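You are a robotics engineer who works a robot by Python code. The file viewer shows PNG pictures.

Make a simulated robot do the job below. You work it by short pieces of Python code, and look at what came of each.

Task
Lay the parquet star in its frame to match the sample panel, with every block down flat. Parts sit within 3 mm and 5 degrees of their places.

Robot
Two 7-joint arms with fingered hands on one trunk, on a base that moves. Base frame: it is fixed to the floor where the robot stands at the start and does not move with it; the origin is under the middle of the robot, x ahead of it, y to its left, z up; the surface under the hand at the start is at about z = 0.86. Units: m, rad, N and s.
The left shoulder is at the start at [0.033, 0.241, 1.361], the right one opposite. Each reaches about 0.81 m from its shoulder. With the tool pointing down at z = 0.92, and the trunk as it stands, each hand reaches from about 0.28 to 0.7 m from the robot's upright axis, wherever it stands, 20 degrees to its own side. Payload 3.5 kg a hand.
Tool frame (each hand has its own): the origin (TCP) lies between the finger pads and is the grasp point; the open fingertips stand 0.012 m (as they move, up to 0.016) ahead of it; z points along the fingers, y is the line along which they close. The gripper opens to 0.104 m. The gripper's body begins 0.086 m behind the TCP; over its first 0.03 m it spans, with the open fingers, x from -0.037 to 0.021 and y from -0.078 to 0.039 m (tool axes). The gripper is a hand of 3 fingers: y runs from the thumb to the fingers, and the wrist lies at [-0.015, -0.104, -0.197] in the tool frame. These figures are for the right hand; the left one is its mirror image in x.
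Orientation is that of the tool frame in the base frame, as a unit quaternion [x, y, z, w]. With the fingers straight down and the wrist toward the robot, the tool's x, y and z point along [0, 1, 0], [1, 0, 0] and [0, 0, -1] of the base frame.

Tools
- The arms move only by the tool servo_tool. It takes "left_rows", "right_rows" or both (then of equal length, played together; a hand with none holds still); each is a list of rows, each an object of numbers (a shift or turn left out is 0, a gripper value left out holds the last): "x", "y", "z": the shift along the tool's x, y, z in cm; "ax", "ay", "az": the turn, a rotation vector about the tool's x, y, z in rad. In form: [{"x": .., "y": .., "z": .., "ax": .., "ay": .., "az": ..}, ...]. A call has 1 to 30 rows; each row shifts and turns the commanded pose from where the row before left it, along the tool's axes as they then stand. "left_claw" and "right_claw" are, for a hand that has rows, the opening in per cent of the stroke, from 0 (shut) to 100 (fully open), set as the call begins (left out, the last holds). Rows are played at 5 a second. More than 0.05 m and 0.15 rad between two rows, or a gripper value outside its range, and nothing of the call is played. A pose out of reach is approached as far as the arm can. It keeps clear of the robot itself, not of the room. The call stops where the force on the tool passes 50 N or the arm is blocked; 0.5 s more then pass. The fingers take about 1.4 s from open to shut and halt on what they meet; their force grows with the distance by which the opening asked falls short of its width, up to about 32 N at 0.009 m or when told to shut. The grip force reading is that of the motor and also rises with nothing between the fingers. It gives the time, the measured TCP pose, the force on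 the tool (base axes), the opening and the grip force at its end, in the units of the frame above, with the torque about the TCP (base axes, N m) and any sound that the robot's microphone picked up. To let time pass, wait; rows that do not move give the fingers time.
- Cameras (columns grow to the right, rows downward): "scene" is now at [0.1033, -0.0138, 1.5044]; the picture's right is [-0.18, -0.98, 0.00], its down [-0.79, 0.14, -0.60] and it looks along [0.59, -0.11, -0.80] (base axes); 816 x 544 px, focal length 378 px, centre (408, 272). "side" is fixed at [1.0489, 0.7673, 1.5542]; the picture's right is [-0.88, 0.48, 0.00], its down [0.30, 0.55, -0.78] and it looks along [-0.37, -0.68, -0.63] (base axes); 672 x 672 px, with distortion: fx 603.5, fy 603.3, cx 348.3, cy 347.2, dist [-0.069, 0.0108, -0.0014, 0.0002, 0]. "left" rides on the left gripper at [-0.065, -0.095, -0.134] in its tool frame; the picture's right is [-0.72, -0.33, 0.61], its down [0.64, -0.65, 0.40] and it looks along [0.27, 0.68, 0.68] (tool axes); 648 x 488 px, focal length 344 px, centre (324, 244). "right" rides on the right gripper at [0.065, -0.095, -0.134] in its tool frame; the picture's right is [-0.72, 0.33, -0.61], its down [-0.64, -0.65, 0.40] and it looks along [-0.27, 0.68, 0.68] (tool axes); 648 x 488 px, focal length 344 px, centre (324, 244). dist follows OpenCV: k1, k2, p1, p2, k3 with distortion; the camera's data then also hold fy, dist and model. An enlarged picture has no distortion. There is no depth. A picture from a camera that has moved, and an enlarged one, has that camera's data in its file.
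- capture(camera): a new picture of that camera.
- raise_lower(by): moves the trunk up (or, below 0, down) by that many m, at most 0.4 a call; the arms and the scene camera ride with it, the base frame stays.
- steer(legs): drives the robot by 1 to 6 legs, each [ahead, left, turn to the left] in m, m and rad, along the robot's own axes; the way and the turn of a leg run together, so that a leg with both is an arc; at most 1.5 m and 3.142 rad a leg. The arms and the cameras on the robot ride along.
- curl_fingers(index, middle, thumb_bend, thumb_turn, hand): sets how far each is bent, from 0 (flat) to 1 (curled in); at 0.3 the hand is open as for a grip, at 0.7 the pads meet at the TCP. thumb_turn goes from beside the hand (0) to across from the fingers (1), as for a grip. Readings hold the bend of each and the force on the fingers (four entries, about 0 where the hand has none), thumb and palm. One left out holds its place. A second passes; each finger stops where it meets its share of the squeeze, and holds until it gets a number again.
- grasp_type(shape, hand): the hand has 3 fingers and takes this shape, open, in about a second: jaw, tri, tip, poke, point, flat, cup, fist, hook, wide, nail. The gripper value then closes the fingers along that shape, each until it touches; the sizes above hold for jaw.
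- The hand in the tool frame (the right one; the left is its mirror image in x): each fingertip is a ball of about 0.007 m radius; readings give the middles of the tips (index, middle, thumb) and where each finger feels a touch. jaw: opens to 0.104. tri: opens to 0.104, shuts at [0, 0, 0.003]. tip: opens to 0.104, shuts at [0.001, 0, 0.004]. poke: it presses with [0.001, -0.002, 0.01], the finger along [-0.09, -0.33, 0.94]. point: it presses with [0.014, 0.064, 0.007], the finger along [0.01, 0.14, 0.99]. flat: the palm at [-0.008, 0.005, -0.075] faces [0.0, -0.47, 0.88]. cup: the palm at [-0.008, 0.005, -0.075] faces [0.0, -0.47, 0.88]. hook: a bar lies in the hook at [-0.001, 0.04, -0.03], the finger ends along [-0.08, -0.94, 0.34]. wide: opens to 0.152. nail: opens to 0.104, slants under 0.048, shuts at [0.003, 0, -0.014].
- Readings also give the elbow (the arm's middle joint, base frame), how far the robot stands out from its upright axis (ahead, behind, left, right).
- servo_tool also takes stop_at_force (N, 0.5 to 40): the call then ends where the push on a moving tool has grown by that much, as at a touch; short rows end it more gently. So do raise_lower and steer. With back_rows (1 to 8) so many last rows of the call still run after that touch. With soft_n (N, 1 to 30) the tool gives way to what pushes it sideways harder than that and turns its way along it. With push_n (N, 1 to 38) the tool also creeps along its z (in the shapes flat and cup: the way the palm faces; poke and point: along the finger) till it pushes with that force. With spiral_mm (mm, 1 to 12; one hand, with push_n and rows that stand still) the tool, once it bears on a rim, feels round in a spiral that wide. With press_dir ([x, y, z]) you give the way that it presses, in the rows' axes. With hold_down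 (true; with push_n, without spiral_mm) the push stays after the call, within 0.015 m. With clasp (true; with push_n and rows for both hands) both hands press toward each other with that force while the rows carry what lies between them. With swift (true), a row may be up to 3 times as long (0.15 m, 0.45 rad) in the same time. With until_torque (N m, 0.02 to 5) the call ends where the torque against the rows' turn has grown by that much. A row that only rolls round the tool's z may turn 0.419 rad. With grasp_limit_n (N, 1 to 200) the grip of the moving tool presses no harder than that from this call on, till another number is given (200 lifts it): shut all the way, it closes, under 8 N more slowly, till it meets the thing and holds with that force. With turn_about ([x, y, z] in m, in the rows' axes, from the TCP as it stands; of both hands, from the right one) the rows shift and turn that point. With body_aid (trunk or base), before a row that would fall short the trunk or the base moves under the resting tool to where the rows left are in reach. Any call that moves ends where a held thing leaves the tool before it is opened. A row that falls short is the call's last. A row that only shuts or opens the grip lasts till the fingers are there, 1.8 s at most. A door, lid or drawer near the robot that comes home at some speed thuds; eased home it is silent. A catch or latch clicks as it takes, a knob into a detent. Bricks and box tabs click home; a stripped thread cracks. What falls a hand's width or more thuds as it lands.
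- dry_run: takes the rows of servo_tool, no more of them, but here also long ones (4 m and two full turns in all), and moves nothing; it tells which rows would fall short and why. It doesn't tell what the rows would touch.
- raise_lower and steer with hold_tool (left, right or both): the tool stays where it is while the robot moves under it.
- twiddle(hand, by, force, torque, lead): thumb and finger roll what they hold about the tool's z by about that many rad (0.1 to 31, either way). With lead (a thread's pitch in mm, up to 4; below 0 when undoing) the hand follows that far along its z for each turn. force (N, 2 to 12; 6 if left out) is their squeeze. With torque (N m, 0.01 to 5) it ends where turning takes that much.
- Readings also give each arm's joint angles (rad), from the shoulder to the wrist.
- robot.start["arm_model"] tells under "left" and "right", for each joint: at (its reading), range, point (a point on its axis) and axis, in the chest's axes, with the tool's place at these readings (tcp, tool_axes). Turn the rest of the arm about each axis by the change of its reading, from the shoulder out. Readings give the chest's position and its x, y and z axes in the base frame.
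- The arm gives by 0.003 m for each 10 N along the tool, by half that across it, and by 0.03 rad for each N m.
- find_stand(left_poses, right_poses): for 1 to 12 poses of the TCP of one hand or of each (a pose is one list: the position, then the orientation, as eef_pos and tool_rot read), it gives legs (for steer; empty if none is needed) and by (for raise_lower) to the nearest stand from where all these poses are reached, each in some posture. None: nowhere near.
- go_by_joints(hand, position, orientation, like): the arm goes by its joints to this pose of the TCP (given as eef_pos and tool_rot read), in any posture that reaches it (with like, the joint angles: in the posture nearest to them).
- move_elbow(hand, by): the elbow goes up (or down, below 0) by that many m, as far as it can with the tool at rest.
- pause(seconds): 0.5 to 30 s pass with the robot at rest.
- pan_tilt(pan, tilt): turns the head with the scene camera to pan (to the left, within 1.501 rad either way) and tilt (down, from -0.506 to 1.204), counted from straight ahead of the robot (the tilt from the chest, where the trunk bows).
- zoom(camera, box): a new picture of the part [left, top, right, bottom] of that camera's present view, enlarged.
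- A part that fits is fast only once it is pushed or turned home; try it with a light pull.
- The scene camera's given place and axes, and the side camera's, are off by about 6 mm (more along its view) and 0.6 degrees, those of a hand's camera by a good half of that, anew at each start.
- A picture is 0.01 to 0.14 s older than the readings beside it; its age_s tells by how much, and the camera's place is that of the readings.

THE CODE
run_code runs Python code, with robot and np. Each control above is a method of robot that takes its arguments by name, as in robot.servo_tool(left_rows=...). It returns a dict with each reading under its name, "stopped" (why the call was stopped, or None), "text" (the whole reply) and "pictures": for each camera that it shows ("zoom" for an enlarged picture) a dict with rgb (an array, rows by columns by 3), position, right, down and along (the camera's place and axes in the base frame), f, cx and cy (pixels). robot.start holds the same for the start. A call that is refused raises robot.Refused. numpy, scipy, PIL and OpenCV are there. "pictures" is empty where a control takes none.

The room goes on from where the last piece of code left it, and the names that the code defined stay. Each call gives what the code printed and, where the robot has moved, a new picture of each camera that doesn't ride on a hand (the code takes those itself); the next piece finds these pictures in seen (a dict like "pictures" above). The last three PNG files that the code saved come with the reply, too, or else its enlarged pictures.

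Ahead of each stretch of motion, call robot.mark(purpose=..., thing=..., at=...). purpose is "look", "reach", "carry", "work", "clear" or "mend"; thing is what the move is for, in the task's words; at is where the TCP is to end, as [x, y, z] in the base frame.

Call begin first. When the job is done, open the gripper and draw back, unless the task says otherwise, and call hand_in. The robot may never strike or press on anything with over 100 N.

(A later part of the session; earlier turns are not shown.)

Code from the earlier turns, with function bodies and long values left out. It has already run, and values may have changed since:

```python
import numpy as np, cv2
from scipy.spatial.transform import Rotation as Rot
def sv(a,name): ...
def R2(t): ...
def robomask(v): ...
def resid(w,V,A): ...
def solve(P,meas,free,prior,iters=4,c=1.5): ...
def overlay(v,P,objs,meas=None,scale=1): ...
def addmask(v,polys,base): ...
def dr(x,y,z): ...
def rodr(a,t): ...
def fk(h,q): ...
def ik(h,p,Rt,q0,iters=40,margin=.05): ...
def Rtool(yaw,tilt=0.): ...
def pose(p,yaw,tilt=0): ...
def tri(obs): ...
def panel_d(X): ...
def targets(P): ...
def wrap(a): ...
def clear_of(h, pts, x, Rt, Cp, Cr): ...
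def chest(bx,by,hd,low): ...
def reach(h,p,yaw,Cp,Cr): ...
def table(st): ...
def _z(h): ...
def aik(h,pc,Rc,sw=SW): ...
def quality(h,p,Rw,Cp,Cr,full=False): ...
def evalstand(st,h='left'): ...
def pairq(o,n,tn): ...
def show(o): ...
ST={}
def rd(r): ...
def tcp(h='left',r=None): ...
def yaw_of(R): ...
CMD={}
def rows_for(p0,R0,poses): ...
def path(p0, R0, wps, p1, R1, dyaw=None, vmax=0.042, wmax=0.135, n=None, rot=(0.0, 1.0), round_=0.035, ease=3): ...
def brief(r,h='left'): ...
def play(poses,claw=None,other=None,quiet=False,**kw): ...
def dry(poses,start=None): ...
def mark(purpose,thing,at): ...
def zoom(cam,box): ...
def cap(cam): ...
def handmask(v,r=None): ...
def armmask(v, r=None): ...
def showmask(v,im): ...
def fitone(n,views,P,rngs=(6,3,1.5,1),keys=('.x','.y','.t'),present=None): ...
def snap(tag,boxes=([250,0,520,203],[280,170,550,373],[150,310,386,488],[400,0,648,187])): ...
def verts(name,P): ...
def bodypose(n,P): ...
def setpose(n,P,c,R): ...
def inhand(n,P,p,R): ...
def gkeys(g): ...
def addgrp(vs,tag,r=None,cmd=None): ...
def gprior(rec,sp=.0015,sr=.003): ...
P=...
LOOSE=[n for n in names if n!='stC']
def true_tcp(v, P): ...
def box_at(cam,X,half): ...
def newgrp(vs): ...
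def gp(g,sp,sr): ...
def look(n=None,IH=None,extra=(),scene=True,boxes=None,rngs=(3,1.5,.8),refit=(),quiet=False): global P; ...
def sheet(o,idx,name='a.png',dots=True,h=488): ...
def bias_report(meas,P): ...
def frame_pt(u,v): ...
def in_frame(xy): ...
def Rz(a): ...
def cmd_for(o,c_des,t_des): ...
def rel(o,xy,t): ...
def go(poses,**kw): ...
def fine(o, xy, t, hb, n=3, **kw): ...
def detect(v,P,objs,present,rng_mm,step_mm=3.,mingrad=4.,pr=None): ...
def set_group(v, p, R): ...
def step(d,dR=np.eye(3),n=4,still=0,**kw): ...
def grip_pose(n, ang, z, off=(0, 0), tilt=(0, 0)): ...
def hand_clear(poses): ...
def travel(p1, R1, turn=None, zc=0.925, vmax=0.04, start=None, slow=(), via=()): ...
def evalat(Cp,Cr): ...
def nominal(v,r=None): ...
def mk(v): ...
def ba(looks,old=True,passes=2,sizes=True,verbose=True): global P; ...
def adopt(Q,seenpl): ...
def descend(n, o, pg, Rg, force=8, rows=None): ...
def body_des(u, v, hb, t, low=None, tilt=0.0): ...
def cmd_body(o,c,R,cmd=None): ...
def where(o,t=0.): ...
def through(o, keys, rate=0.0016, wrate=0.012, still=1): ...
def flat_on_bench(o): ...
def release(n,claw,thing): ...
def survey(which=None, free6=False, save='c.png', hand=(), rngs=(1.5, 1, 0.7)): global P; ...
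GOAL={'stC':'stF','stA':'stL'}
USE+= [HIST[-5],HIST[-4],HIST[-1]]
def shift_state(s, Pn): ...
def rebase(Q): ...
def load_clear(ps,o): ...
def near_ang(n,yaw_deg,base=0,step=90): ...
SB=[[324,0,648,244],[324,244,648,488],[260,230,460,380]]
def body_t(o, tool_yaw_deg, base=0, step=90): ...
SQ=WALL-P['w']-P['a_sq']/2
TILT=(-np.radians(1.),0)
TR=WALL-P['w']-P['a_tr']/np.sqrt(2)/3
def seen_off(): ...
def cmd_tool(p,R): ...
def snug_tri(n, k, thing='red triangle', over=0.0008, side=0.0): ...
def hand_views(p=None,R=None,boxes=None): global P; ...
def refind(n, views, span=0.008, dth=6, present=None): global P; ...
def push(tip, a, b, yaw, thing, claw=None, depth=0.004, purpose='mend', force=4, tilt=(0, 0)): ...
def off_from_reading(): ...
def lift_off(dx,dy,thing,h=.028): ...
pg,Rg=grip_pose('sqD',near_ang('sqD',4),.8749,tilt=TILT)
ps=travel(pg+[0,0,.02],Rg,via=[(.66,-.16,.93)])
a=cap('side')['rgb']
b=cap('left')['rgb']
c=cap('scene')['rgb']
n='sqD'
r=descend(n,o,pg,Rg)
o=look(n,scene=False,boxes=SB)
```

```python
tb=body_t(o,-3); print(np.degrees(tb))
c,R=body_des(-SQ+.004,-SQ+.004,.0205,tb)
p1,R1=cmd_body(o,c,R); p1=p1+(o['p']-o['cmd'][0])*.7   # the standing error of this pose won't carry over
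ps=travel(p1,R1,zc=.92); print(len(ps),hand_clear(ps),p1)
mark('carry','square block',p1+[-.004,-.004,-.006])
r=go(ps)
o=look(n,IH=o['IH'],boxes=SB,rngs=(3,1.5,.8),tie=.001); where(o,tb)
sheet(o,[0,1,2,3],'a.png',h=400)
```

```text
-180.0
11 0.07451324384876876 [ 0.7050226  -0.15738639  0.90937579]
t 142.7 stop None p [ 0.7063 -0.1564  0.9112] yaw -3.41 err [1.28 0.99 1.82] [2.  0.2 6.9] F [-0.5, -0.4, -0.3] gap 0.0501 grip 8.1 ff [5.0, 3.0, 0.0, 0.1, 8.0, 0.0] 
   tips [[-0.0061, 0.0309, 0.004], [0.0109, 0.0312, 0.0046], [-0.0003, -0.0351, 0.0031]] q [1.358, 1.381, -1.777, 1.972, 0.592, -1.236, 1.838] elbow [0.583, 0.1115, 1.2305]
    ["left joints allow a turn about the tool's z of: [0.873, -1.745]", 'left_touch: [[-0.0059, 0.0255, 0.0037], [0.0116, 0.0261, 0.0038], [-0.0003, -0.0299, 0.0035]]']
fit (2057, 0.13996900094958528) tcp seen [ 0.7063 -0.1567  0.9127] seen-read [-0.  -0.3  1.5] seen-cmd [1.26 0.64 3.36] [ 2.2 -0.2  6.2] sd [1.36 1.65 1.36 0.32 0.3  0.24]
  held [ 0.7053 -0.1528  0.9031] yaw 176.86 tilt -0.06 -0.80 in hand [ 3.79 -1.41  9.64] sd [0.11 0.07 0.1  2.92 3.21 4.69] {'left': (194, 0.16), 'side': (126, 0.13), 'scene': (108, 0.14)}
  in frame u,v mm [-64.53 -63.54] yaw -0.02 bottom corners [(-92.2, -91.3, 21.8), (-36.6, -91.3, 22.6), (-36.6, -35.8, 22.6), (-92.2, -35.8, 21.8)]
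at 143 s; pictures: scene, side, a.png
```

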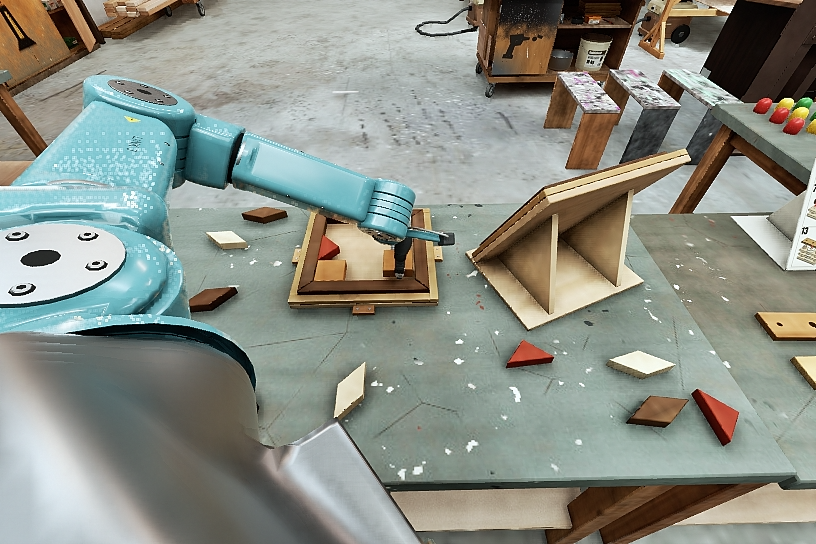

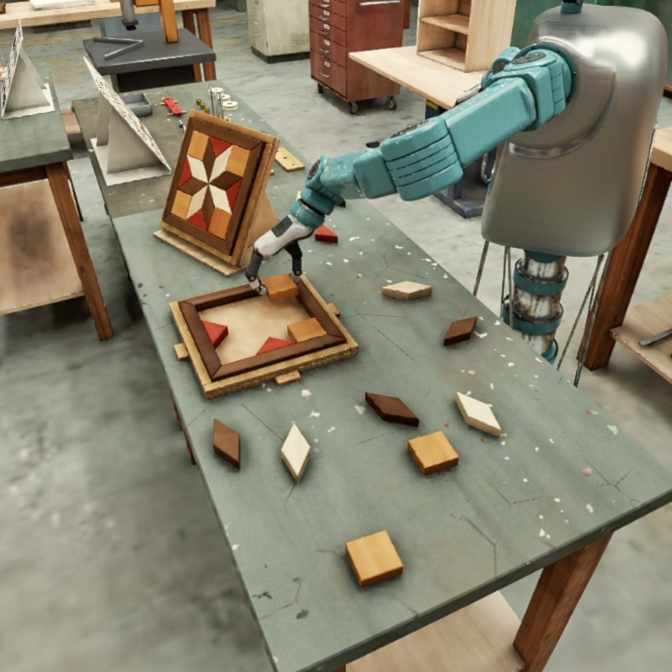

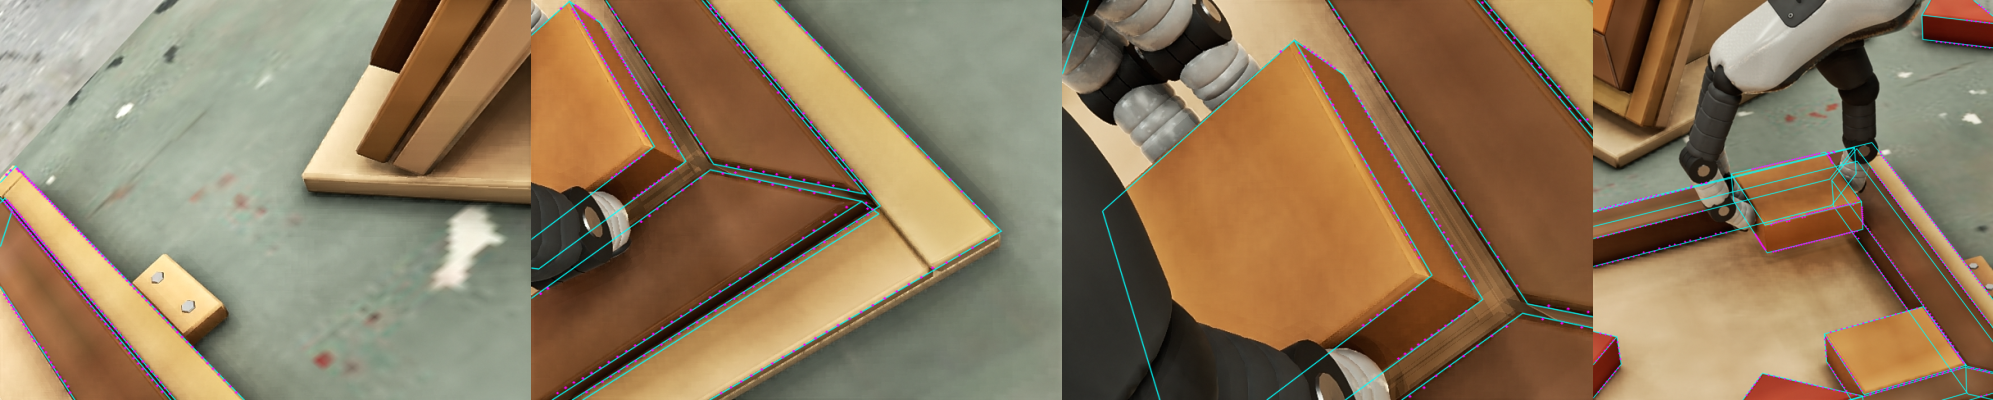

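```python
keys=[body_des(-SQ+.003,-SQ+.0035,.0152,tb),body_des(-SQ-.0004,-SQ-.0004,.0146,tb)]
ps=through(o,keys,rate=.0014); print(len(ps))
r=go(ps,stop_at_force=5)
o=look(n,prev=o,boxes=SB,tie=.0005); where(o,tb)
sheet(o,[1,2,3],'a.png',h=480)
```

```text
11
t 145.2 stop None p [ 0.7034 -0.1622  0.905 ] yaw -3.32 err [3.16 0.54 3.25] [-5.9 -6.5  7.9] F [1.4, 1.4, 0.8] gap 0.0498 grip 8.0 ff [5.0, 3.2, 0.0, 0.0, 8.8, 0.0] 
   tips [[-0.0061, 0.0309, 0.004], [0.012, 0.0316, 0.0037], [0.0013, -0.0347, 0.0033]] q [1.438, 1.358, -1.88, 1.965, 0.599, -1.22, 1.874] elbow [0.5873, 0.1082, 1.2291]
    ["left joints allow a turn about the tool's z of: [0.873, -1.92]", 'left_touch: [[-0.0065, 0.0258, 0.0047], [0.0113, 0.0256, 0.0034], [-0.0004, -0.0298, 0.0045]]']
fit (1924, 0.12958148683420367) tcp seen [ 0.7025 -0.1618  0.9058] seen-read [-0.9  0.4  0.8] seen-cmd [2.23 0.98 4.06] [-5.3 -7.4  7.8] sd [1.5  1.7  1.4  0.33 0.3  0.24]
  held [ 0.7014 -0.1572  0.8961] yaw 177.20 tilt 0.31 -0.23 in hand [ 4.47 -1.45  9.71] sd [0.13 0.08 0.1  3.3  3.31 4.85] {'left': (106, 0.1), 'side': (129, 0.13), 'scene': (88, 0.06)}
  in frame u,v mm [-68.18 -68.15] yaw 0.31 bottom corners [(-95.8, -96.0, 14.9), (-40.2, -95.7, 15.1), (-40.5, -40.2, 15.5), (-96.1, -40.5, 15.2)]
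at 145 s; pictures: scene, side, a.png
```

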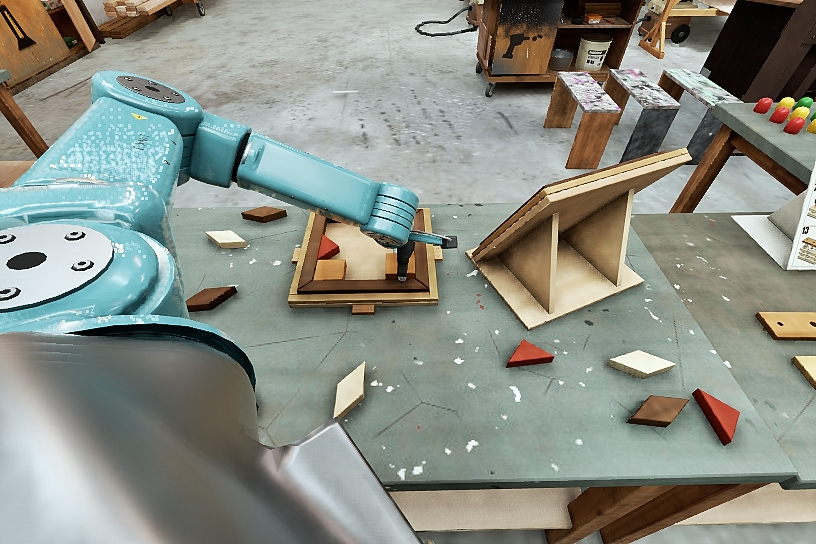

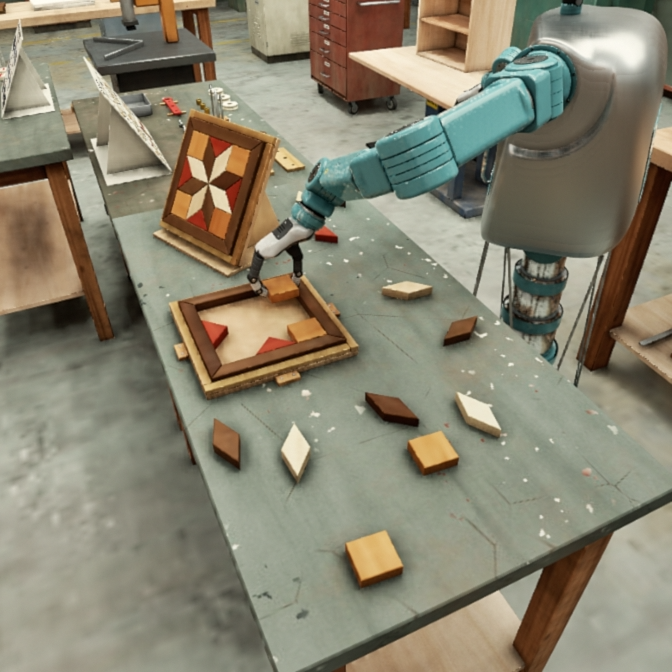

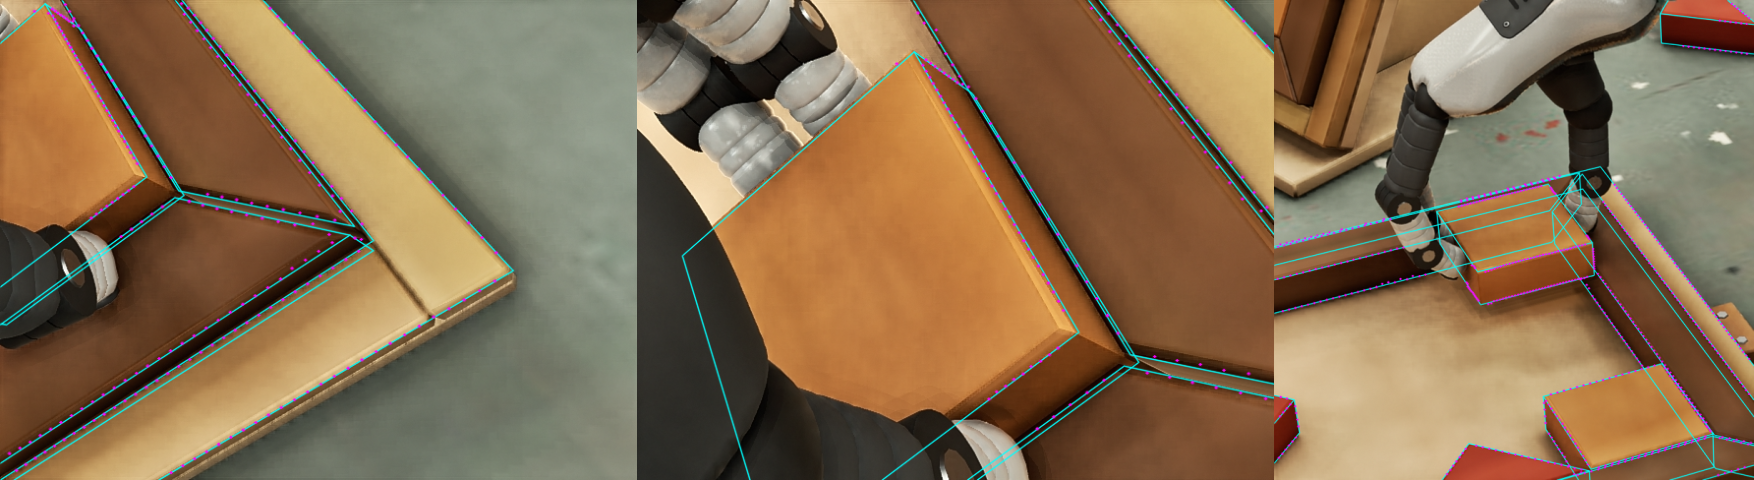

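```python
release(n,60,'square block')
hv=hand_views()
s=survey(hand=hv)
sv(hv[2]['rgb'],'a.png')
```

```text
released: gap 0.0624 ff [0.1, 0.0, 0.0, 0.1, 0.1, 0.1] []
survey (4456, 0.14632321094421546)
   stC stF off [0.36 0.3 ] yaw 0.04 sd [0.06 0.28]
   stA stL off [0.35 0.59] yaw 0.05 sd [0.18 0.05]
   stD stR off [ 0.19 -0.45] yaw 0.19 sd [0.22 0.06]
   stB stN off [-0.42  0.86] yaw 0.07 sd [0.05 0.13]
   sqC sqNL off [-0.82 -0.12] yaw 0.03 sd [0.09 0.09]
   trB trL off [-0.59  0.79] yaw 0.40 sd [0.14 0.09]
   trA trF off [ 0.74 -3.63] yaw 0.20 sd [0.13 0.19]
   sqD sqNR off [ 0.89 -0.42] yaw 0.50 sd [0.08 0.08]
at 146 s; pictures: scene, side, c.png, a.png
```

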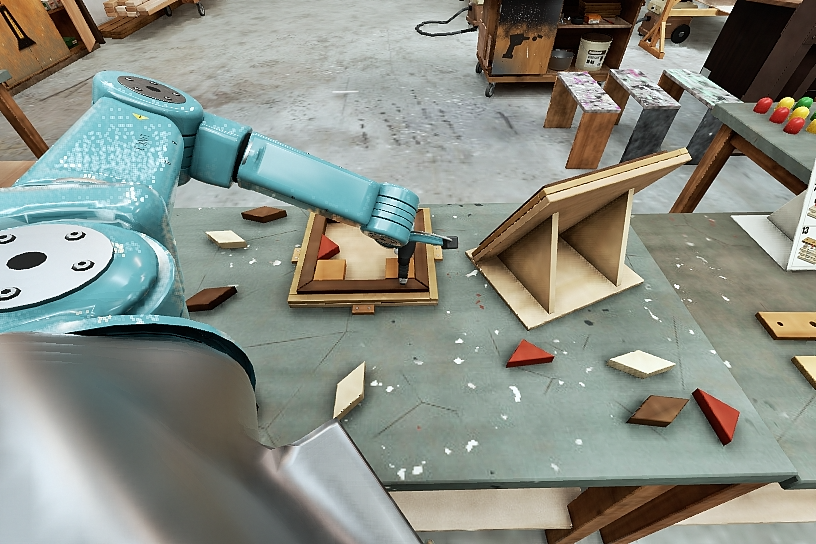

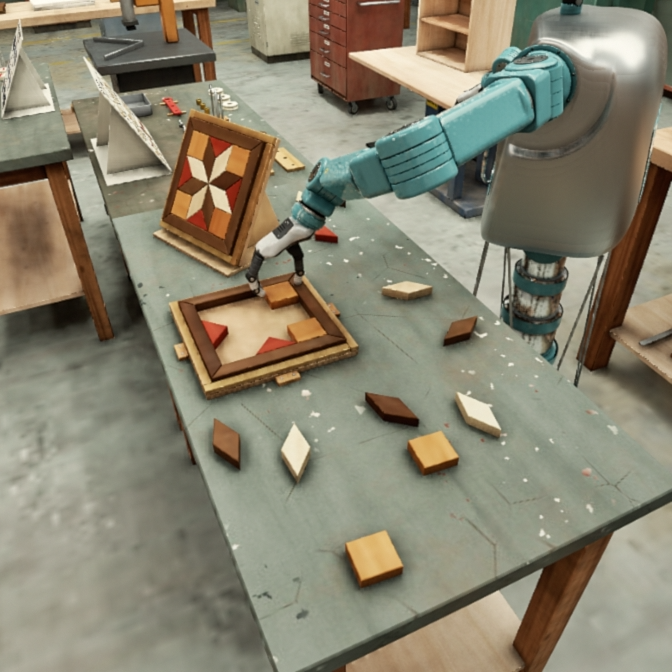

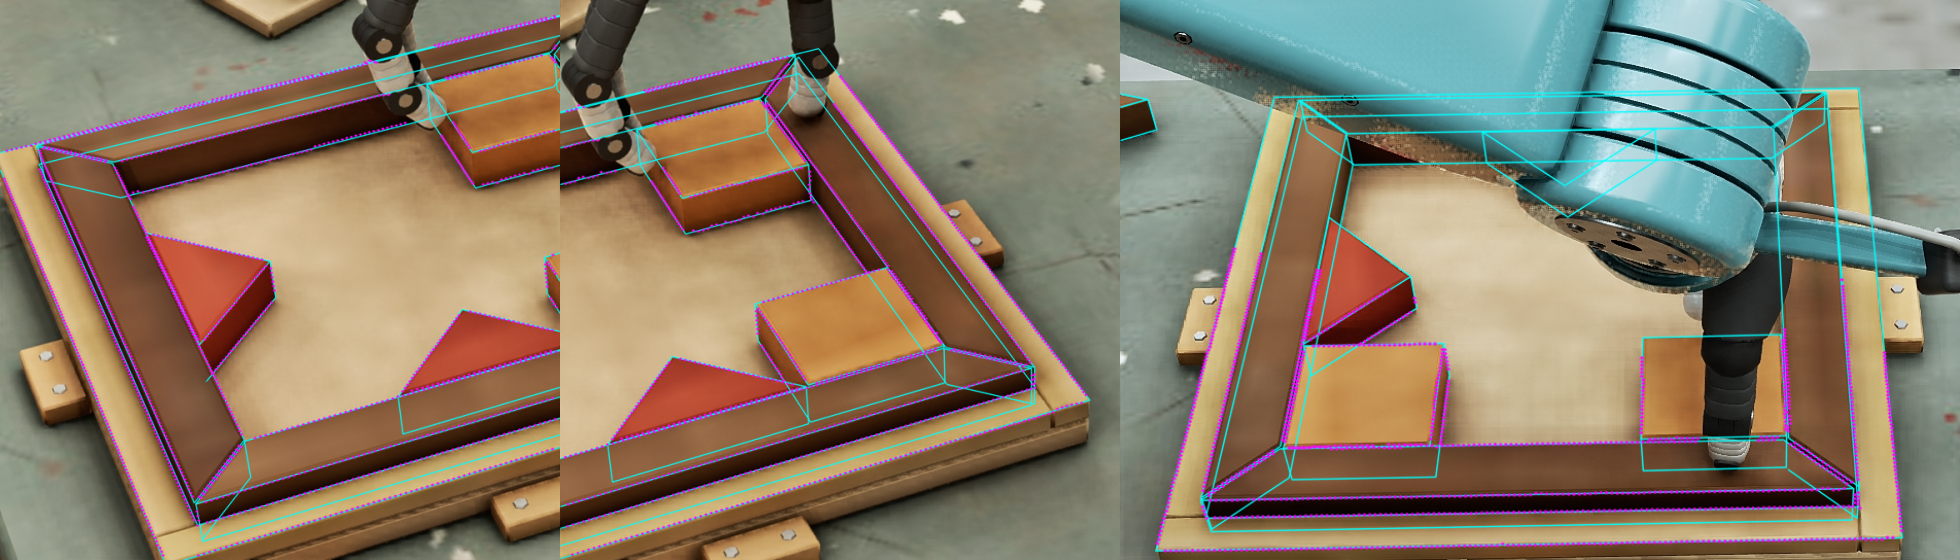

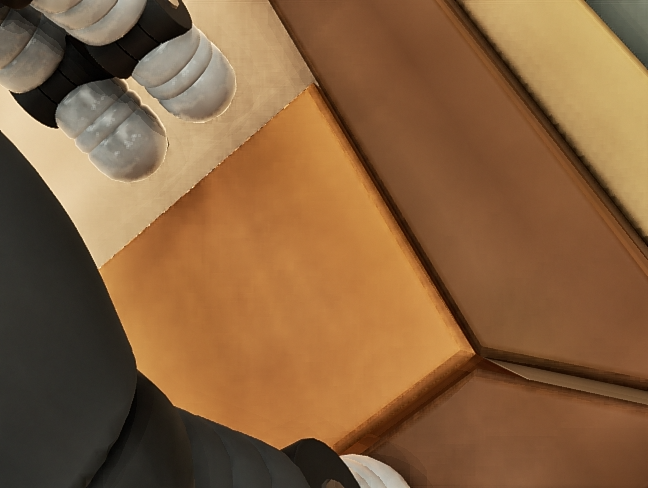

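```python
print({k:round(P[k],4) for k in('fo','fi','hr','w')})
src='''
FT=np.array([.0027,.059,.0035])
def push(tip,a,b,yaw,thing,claw=None,depth=.004,purpose='mend',force=4,tilt=(0,0),up=.016,via=None,vmax=.03):
    # bring the fingertip (tool coordinates) down at a and move it to b (frame coordinates)
    R=Rtool(yaw)@Rot.from_rotvec([tilt[0],tilt[1],0]).as_matrix(); zt=P['z0']+P['hf']+P['h']
    at=lambda q,z: cmd_tool(np.r_[frame_pt(*q),z]-R@np.array(tip),R)
    pa,Ra=at(a,zt+up); pb,_=at(a,zt-depth); pc,_=at(b,zt-depth); mark(purpose,thing,pc)
    ps=path(*CMD['left'],via or [],pa,Ra,n=4,ease=2,vmax=vmax,round_=.008)
    r=go(ps,claw=claw,quiet=True)
    if r is None: return None
    e=tcp()[0]-(pa+seen_off()[0]); print('over start, off by',np.round(e*1000,1),r['left_fingertips']); e[2]=0; pb=pb-e*.7; pc=pc-e*.5
    ps=path(pa,Ra,[],pb,Ra,n=4,ease=2); L=np.linalg.norm(pc-pb); k=int(np.ceil(L/.002))
    r=go(ps+[(pb+(pc-pb)*(1-(1-i/(k+1))**1.4),Ra) for i in range(1,k+2)]+[(pc,Ra)],stop_at_force=force)
    if r['stopped']: CMD['left']=(tcp()[0]-seen_off()[0],CMD['left'][1])
    print('tip now at',np.round(in_frame(tcp()[0]+tcp()[1]@np.array(tip))*1000,1))
    return r
'''
open('lib20.py','w').write(src); exec(src)
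print(ST['off'][0]*1000)
off_from_reading(); print(ST['off'][0]*1000)
ST['off']=(np.array([.0018,.0006,.003]),np.eye(3))
r=push(FT,(-.0275,-.068),(-.0343,-.068),P['fr.t'],'square block',claw=100,tilt=(np.radians(3),0),purpose='work')
ST['moved']='sqD'; hv=hand_views()
s=survey(['sqD','stB','stD'],hand=hv,rngs=(2.2,1.2,.7))
```

```text
{'fo': np.float64(0.275), 'fi': np.float64(0.2441), 'hr': np.float64(0.0201), 'w': np.float64(0.0253)}
[ 1.33550448 -0.15225841  1.1542655 ]
[ 1.46032505 -0.05744513  1.15274836]
over start, off by [-0.6 -1.1  0.5] [[-0.006, 0.0584, 0.0025], [0.0109, 0.0579, 0.004], [-0.0005, -0.0587, 0.0023]]
t 150.2 stop None p [ 0.6769 -0.1583  0.8923] yaw -2.92 err [1.95 0.15 2.84] [-2.8 -2.8  3.6] F [1.4, 0.5, 1.2] gap 0.1037 grip 0.0 ff [1.3, 0.2, 0.0, 0.1, 0.1, 0.1] 
   tips [[-0.006, 0.0601, 0.0022], [0.011, 0.059, 0.0039], [-0.0005, -0.0587, 0.0023]] q [1.401, 1.358, -1.873, 2.005, 0.625, -1.225, 1.906] elbow [0.589, 0.1077, 1.2284]
    ["left joints allow a turn about the tool's z of: [0.873, -1.745]", 'left_touch: [[-0.0055, 0.052, -0.0019], -, -]']
tip now at [-33.8 -67.7]
survey (4055, 0.1416425177996265)
   sqD sqNR off [ 1.5  -0.35] yaw 0.01 sd [0.15 0.1 ]
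   stB stN off [-0.44  0.91] yaw 0.09 sd [0.05 0.12]
   stD stR off [ 0.39 -0.41] yaw 0.16 sd [0.17 0.07]
at 150 s; pictures: scene, side, c.png
```

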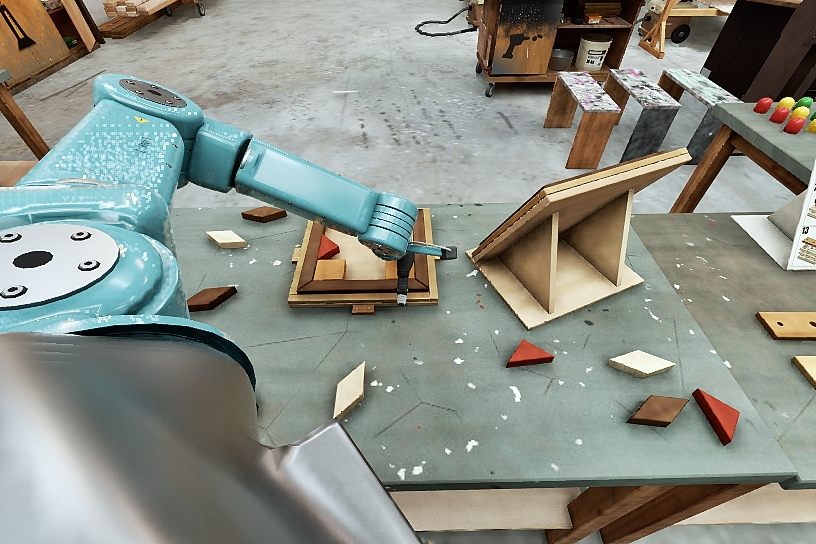

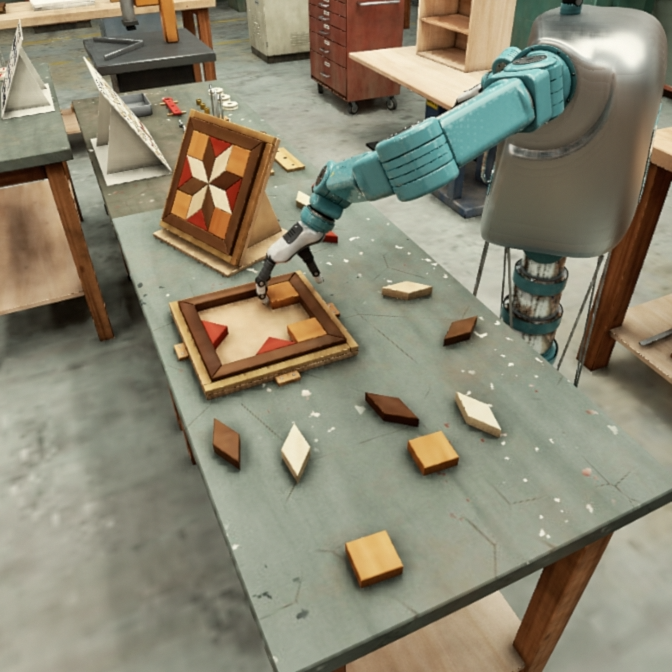

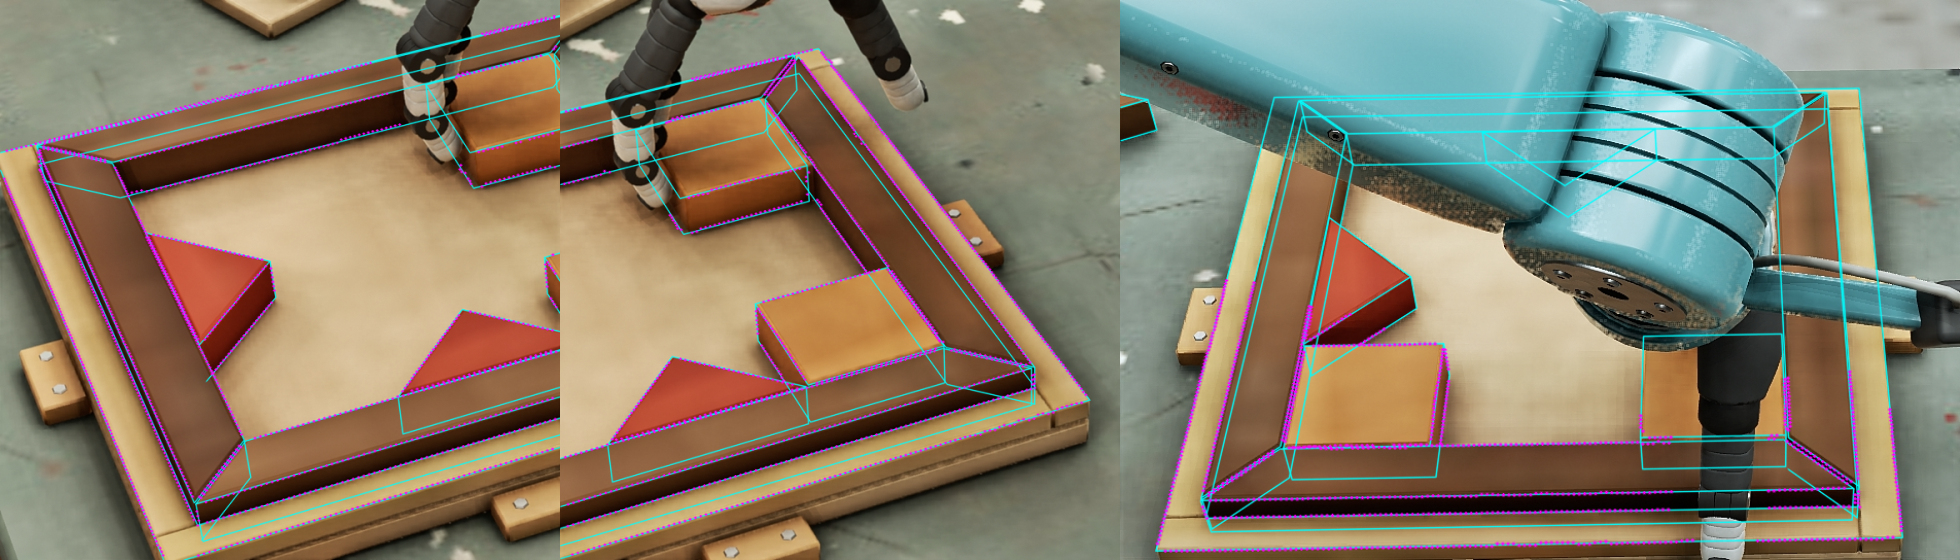

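```python
P['sqD.x'],P['sqD.y']=frame_pt(-.0683,-.068)
hv=hand_views()
s=survey(['sqD'],hand=hv,rngs=(1.2,.9,.7),save=None)
sheet(s,[1,5],'a.png',h=700)
```

```text
survey (4085, 0.14128274108042332)
   sqD sqNR off [-0.54 -0.34] yaw 0.40 sd [0.1 0.1]
at 150 s; pictures: a.png
```

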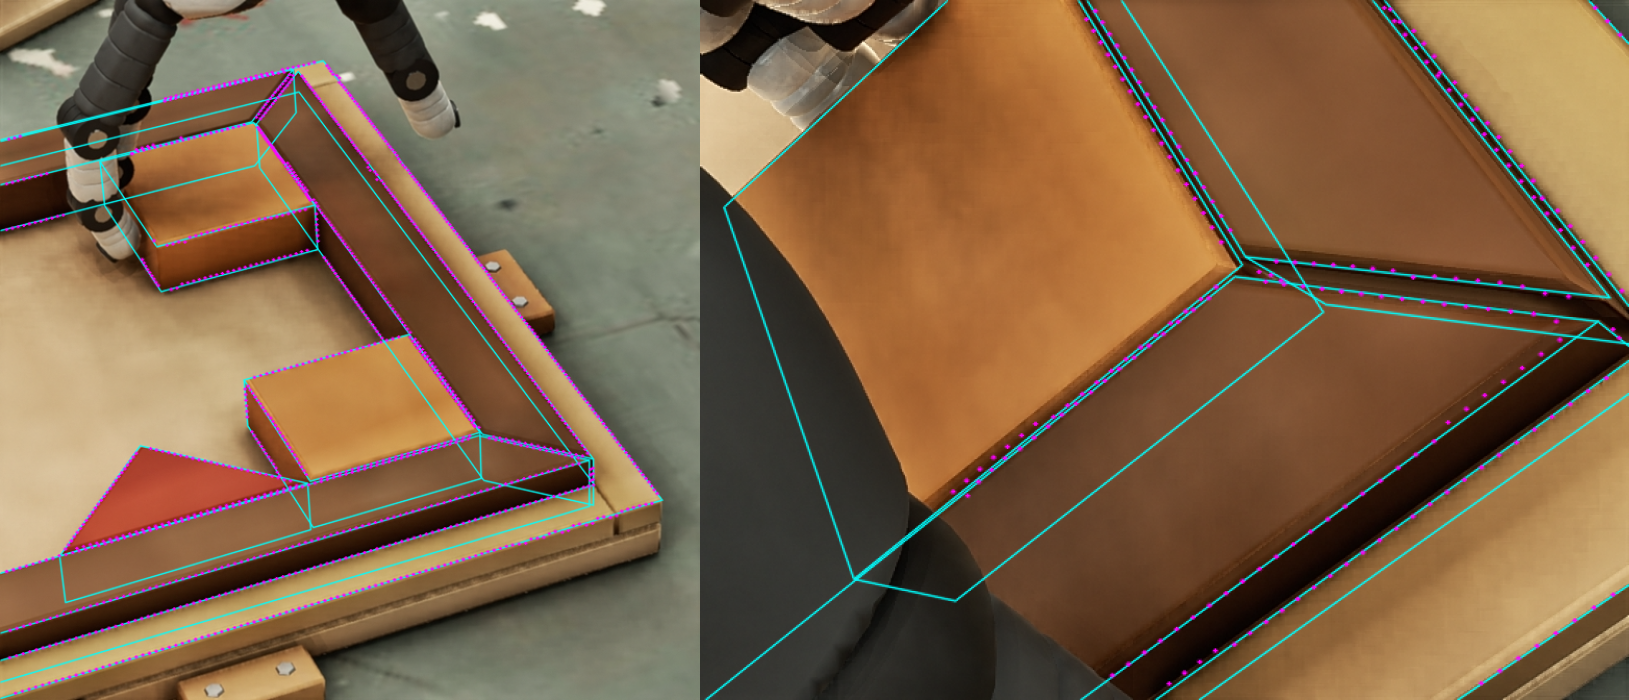

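```python
print(np.round([in_frame(x)*1000 for x in verts('trA',P)[:3]],1))
p0=CMD['left'][0]
ST['off']=(np.array([.0003,.0002,.0022]),np.eye(3))
r=push(np.array([.0025,.0585,.0033]),(.0445,-.0003),(.0555,0.),P['fr.t'],'red triangle',depth=.003,tilt=(np.radians(-1),0),purpose='mend',via=[p0+[.005,0,.002],p0+[.008,0,.021]])
ST['moved']='trA'; hv=hand_views()
P['trA.x'],P['trA.y']=frame_pt(TR,-.0005)
refind('trA',[mk(zoom('side',[170,270,290,390]))]+hv)
s=survey(['trA','sqD'],hand=hv,rngs=(1.2,.9,.7))
sv(cap('left')['rgb'],'a.png')
```

```text
[[ 96.   35.4]
 [ 57.2  -3.7]
 [ 96.3 -42.5]]
over start, off by [ 2.5  2.2 -0.5] [[-0.0062, 0.0563, 0.0033], [0.011, 0.059, 0.0039], [-0.0005, -0.0587, 0.0023]]
t 154.7 stop None p [ 0.7696 -0.0964  0.889 ] yaw -2.92 err [1.15 0.1  2.04] [-2.4 -2.3  3.5] F [-1.2, -0.4, 0.8] gap 0.1023 grip 0.0 ff [1.3, 1.0, 0.0, 0.1, 0.0, 0.1] 
   tips [[-0.0062, 0.0563, 0.0033], [0.0106, 0.058, 0.0038], [-0.0005, -0.0587, 0.0023]] q [1.344, 1.482, -1.838, 1.77, 0.607, -0.946, 1.717] elbow [0.5744, 0.1428, 1.2373]
    ["left joints allow a turn about the tool's z of: [0.698, -2.269]", 'left_touch: [[-0.0022, 0.0642, 0.0067], [0.0064, 0.0656, -0.0017], -]']
tip now at [55.2 -1. ]
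refound trA 112 [83.14 -2.05] 90.37
survey (4151, 0.14007015829139652)
   trA trF off [ 0.75 -2.  ] yaw 0.27 sd [0.14 0.21]
   sqD sqNR off [-0.9  -0.53] yaw 0.27 sd [0.09 0.1 ]
at 155 s; pictures: scene, side, c.png, a.png
```

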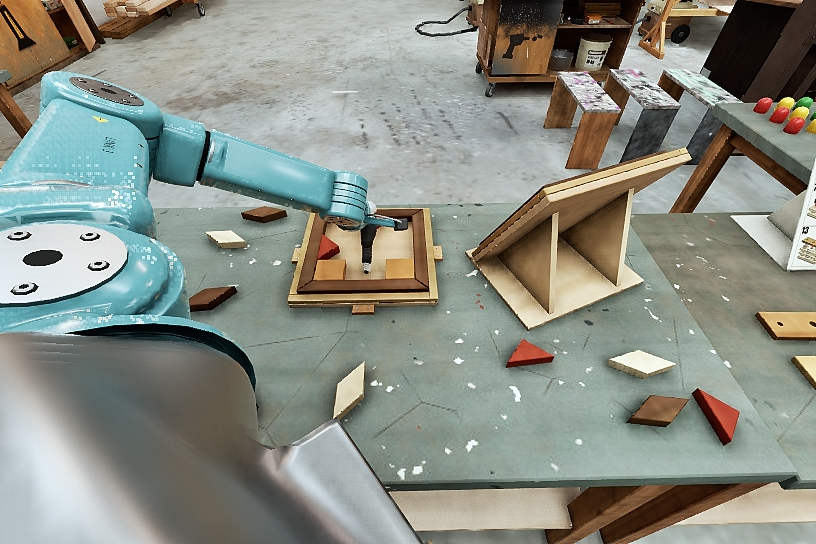

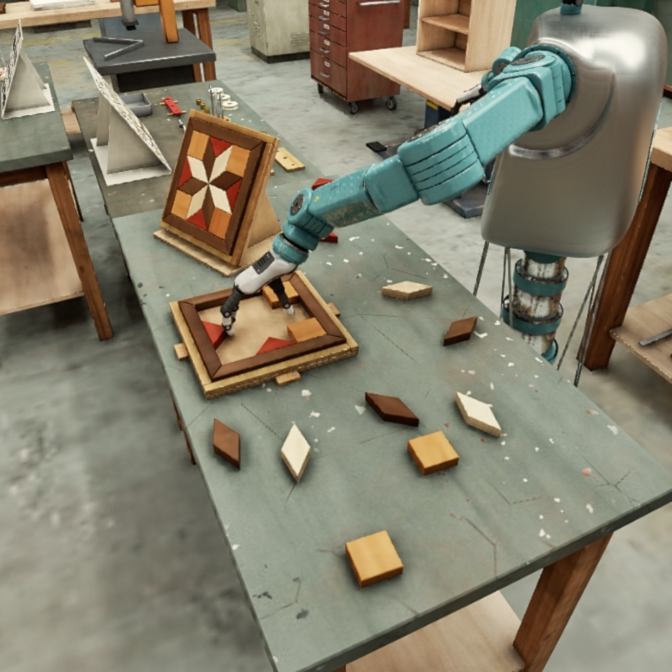

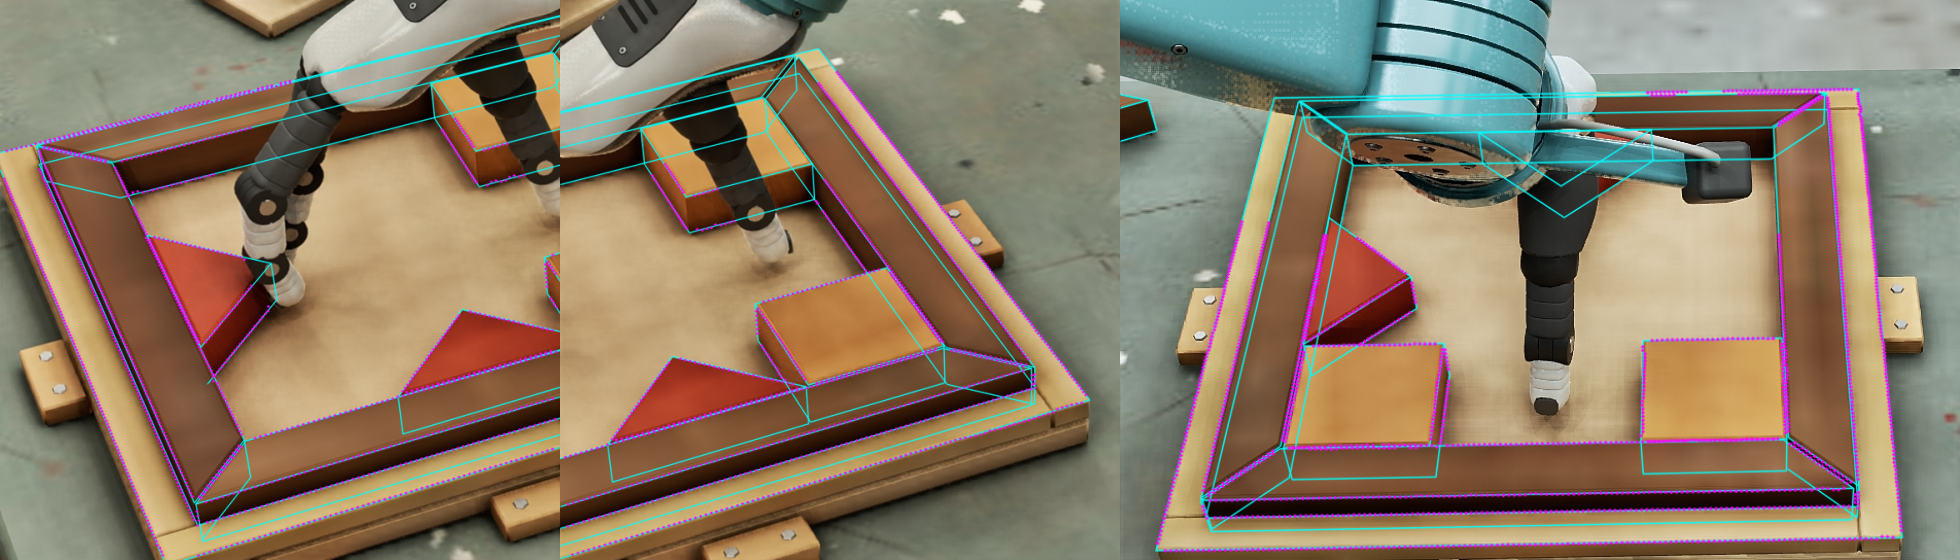

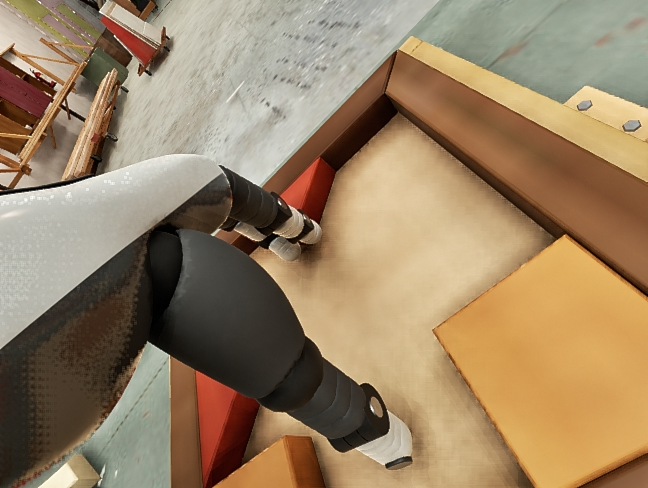

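```python
d=np.r_[R2(P['fr.t'])@np.array([-.0003,.0022]),0]
mark('mend','red triangle',CMD['left'][0]+d)
r=step(d,n=3,still=1)
hv=hand_views()
P['trA.x'],P['trA.y']=frame_pt(TR,-.0005)
refind('trA',[mk(zoom('side',[170,270,290,390]))]+hv,span=.004)
s=survey(['trA','sqD'],hand=hv,rngs=(1.2,.9,.7),save=None)
sheet(s,[0,3],'a.png',h=700)
```

```text
t 156.0 stop None p [ 0.7682 -0.095   0.8894] yaw -2.92 err [-0.07 -0.71  2.44] [-0.9  1.9  3.5] F [-2.8, 0.3, 0.6] gap 0.1009 grip 0.2 ff [1.8, 1.5, 0.1, 0.1, 0.0, 0.0] 
   tips [[-0.0056, 0.0595, 0.0021], [0.0117, 0.0604, 0.004], [-0.0005, -0.0587, 0.0023]] q [1.346, 1.489, -1.836, 1.777, 0.607, -0.948, 1.716] elbow [0.5705, 0.1449, 1.2364]
    ["left joints allow a turn about the tool's z of: [0.698, -2.269]", 'left_touch: [[-0.0022, 0.065, 0.0064], [0.0049, 0.067, -0.0007], -]']
refound trA 104 [83.37 -1.56] 90.5
survey (4147, 0.13740579440836884)
   trA trF off [ 0.94 -1.56] yaw 0.41 sd [0.15 0.23]
   sqD sqNR off [-0.84 -0.57] yaw 0.30 sd [0.09 0.1 ]
at 156 s; pictures: scene, side, a.png
```

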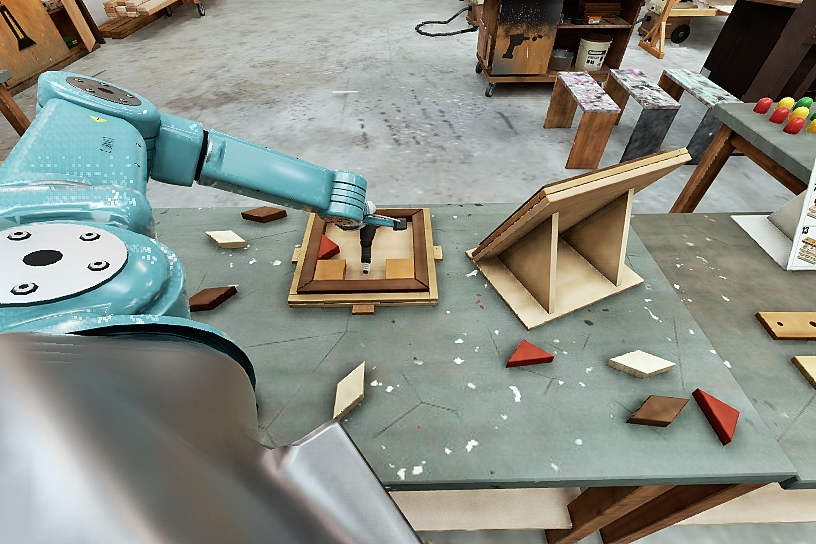

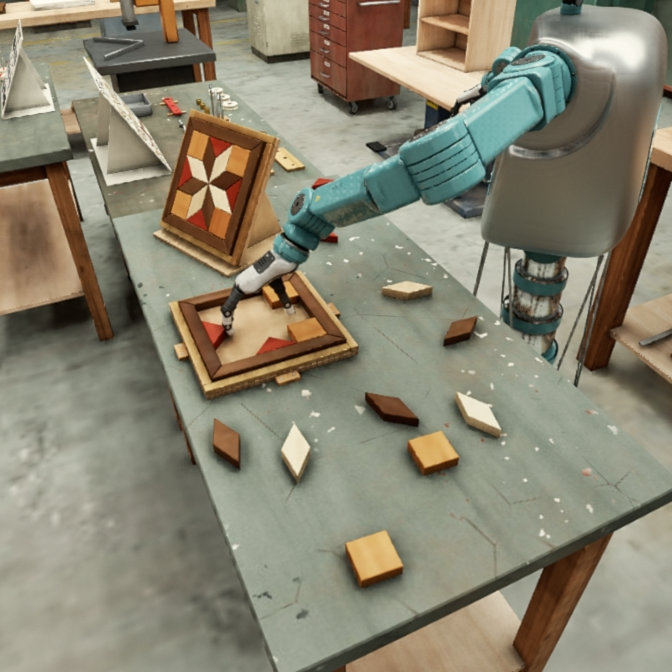

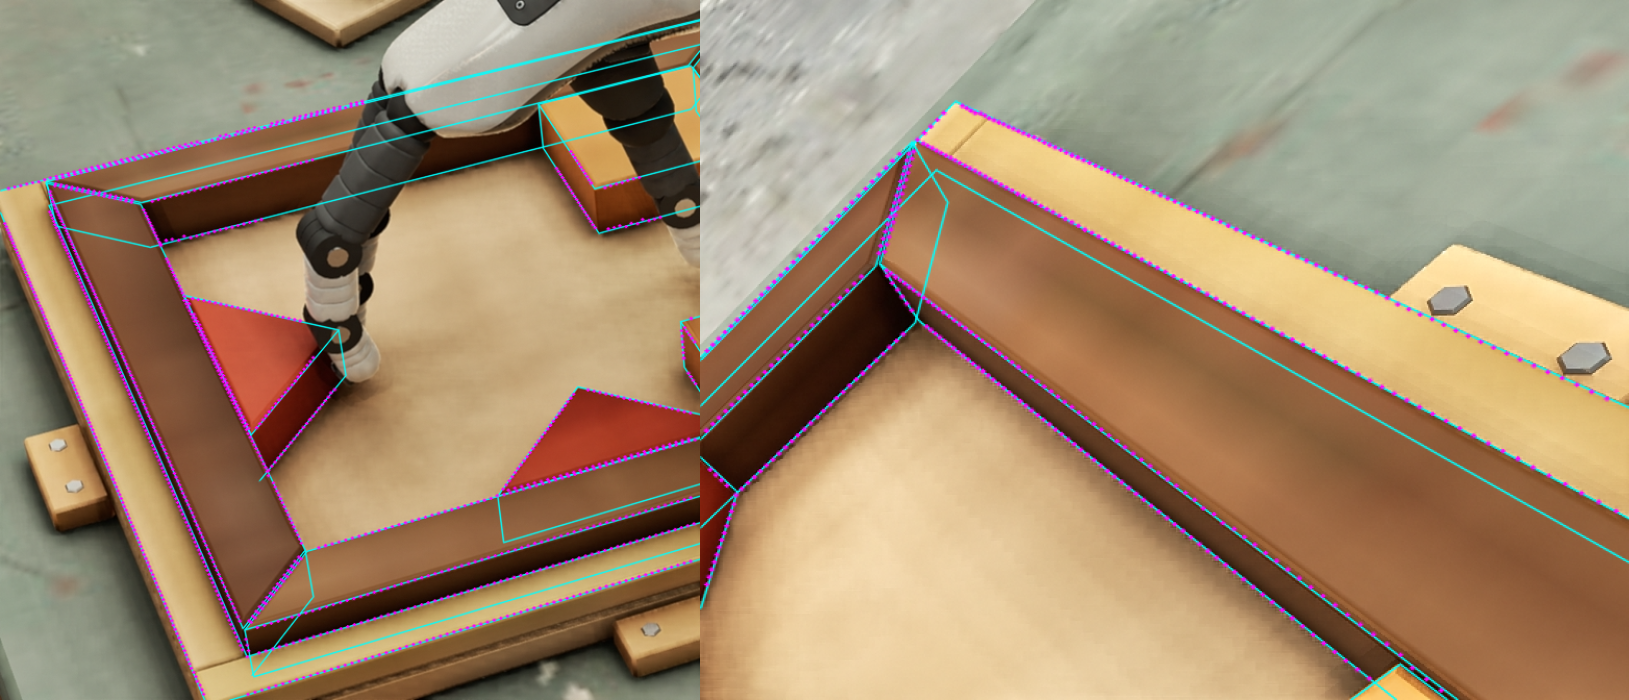

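```python
d=np.r_[R2(P['fr.t'])@np.array([-.0006,.002]),0]
mark('mend','red triangle',CMD['left'][0]+d)
r=step(d,n=2,still=1)
hv=hand_views()
P['trA.x'],P['trA.y']=frame_pt(TR,-.0005)
refind('trA',[mk(zoom('side',[170,270,290,390]))]+hv,span=.004)
s=survey(['trA','sqD'],hand=hv,rngs=(1.2,.9,.7),save=None)
sheet(s,[0,3],'a.png',h=700)
```

```text
t 157.2 stop None p [ 0.7673 -0.0912  0.8896] yaw -2.92 err [-0.48  1.06  2.64] [-0.9  1.9  3.5] F [-2.3, -0.5, -0.1] gap 0.1012 grip 0.1 ff [2.8, 0.0, 0.1, 0.0, 0.0, 0.0] 
   tips [[-0.0062, 0.0558, 0.0026], [0.0117, 0.0604, 0.004], [-0.0005, -0.0587, 0.0023]] q [1.342, 1.497, -1.838, 1.782, 0.604, -0.944, 1.716] elbow [0.5721, 0.148, 1.2374]
    ["left joints allow a turn about the tool's z of: [0.698, -2.269]", 'left_touch: [[-0.003, 0.0627, 0.0002], -, -]']
refound trA 121 [83.22 -2.26] 90.39
survey (4180, 0.1335036486919143)
   trA trF off [ 0.82 -2.25] yaw 0.39 sd [0.14 0.19]
   sqD sqNR off [-0.82 -0.54] yaw 0.22 sd [0.09 0.09]
at 157 s; pictures: scene, side, a.png
```

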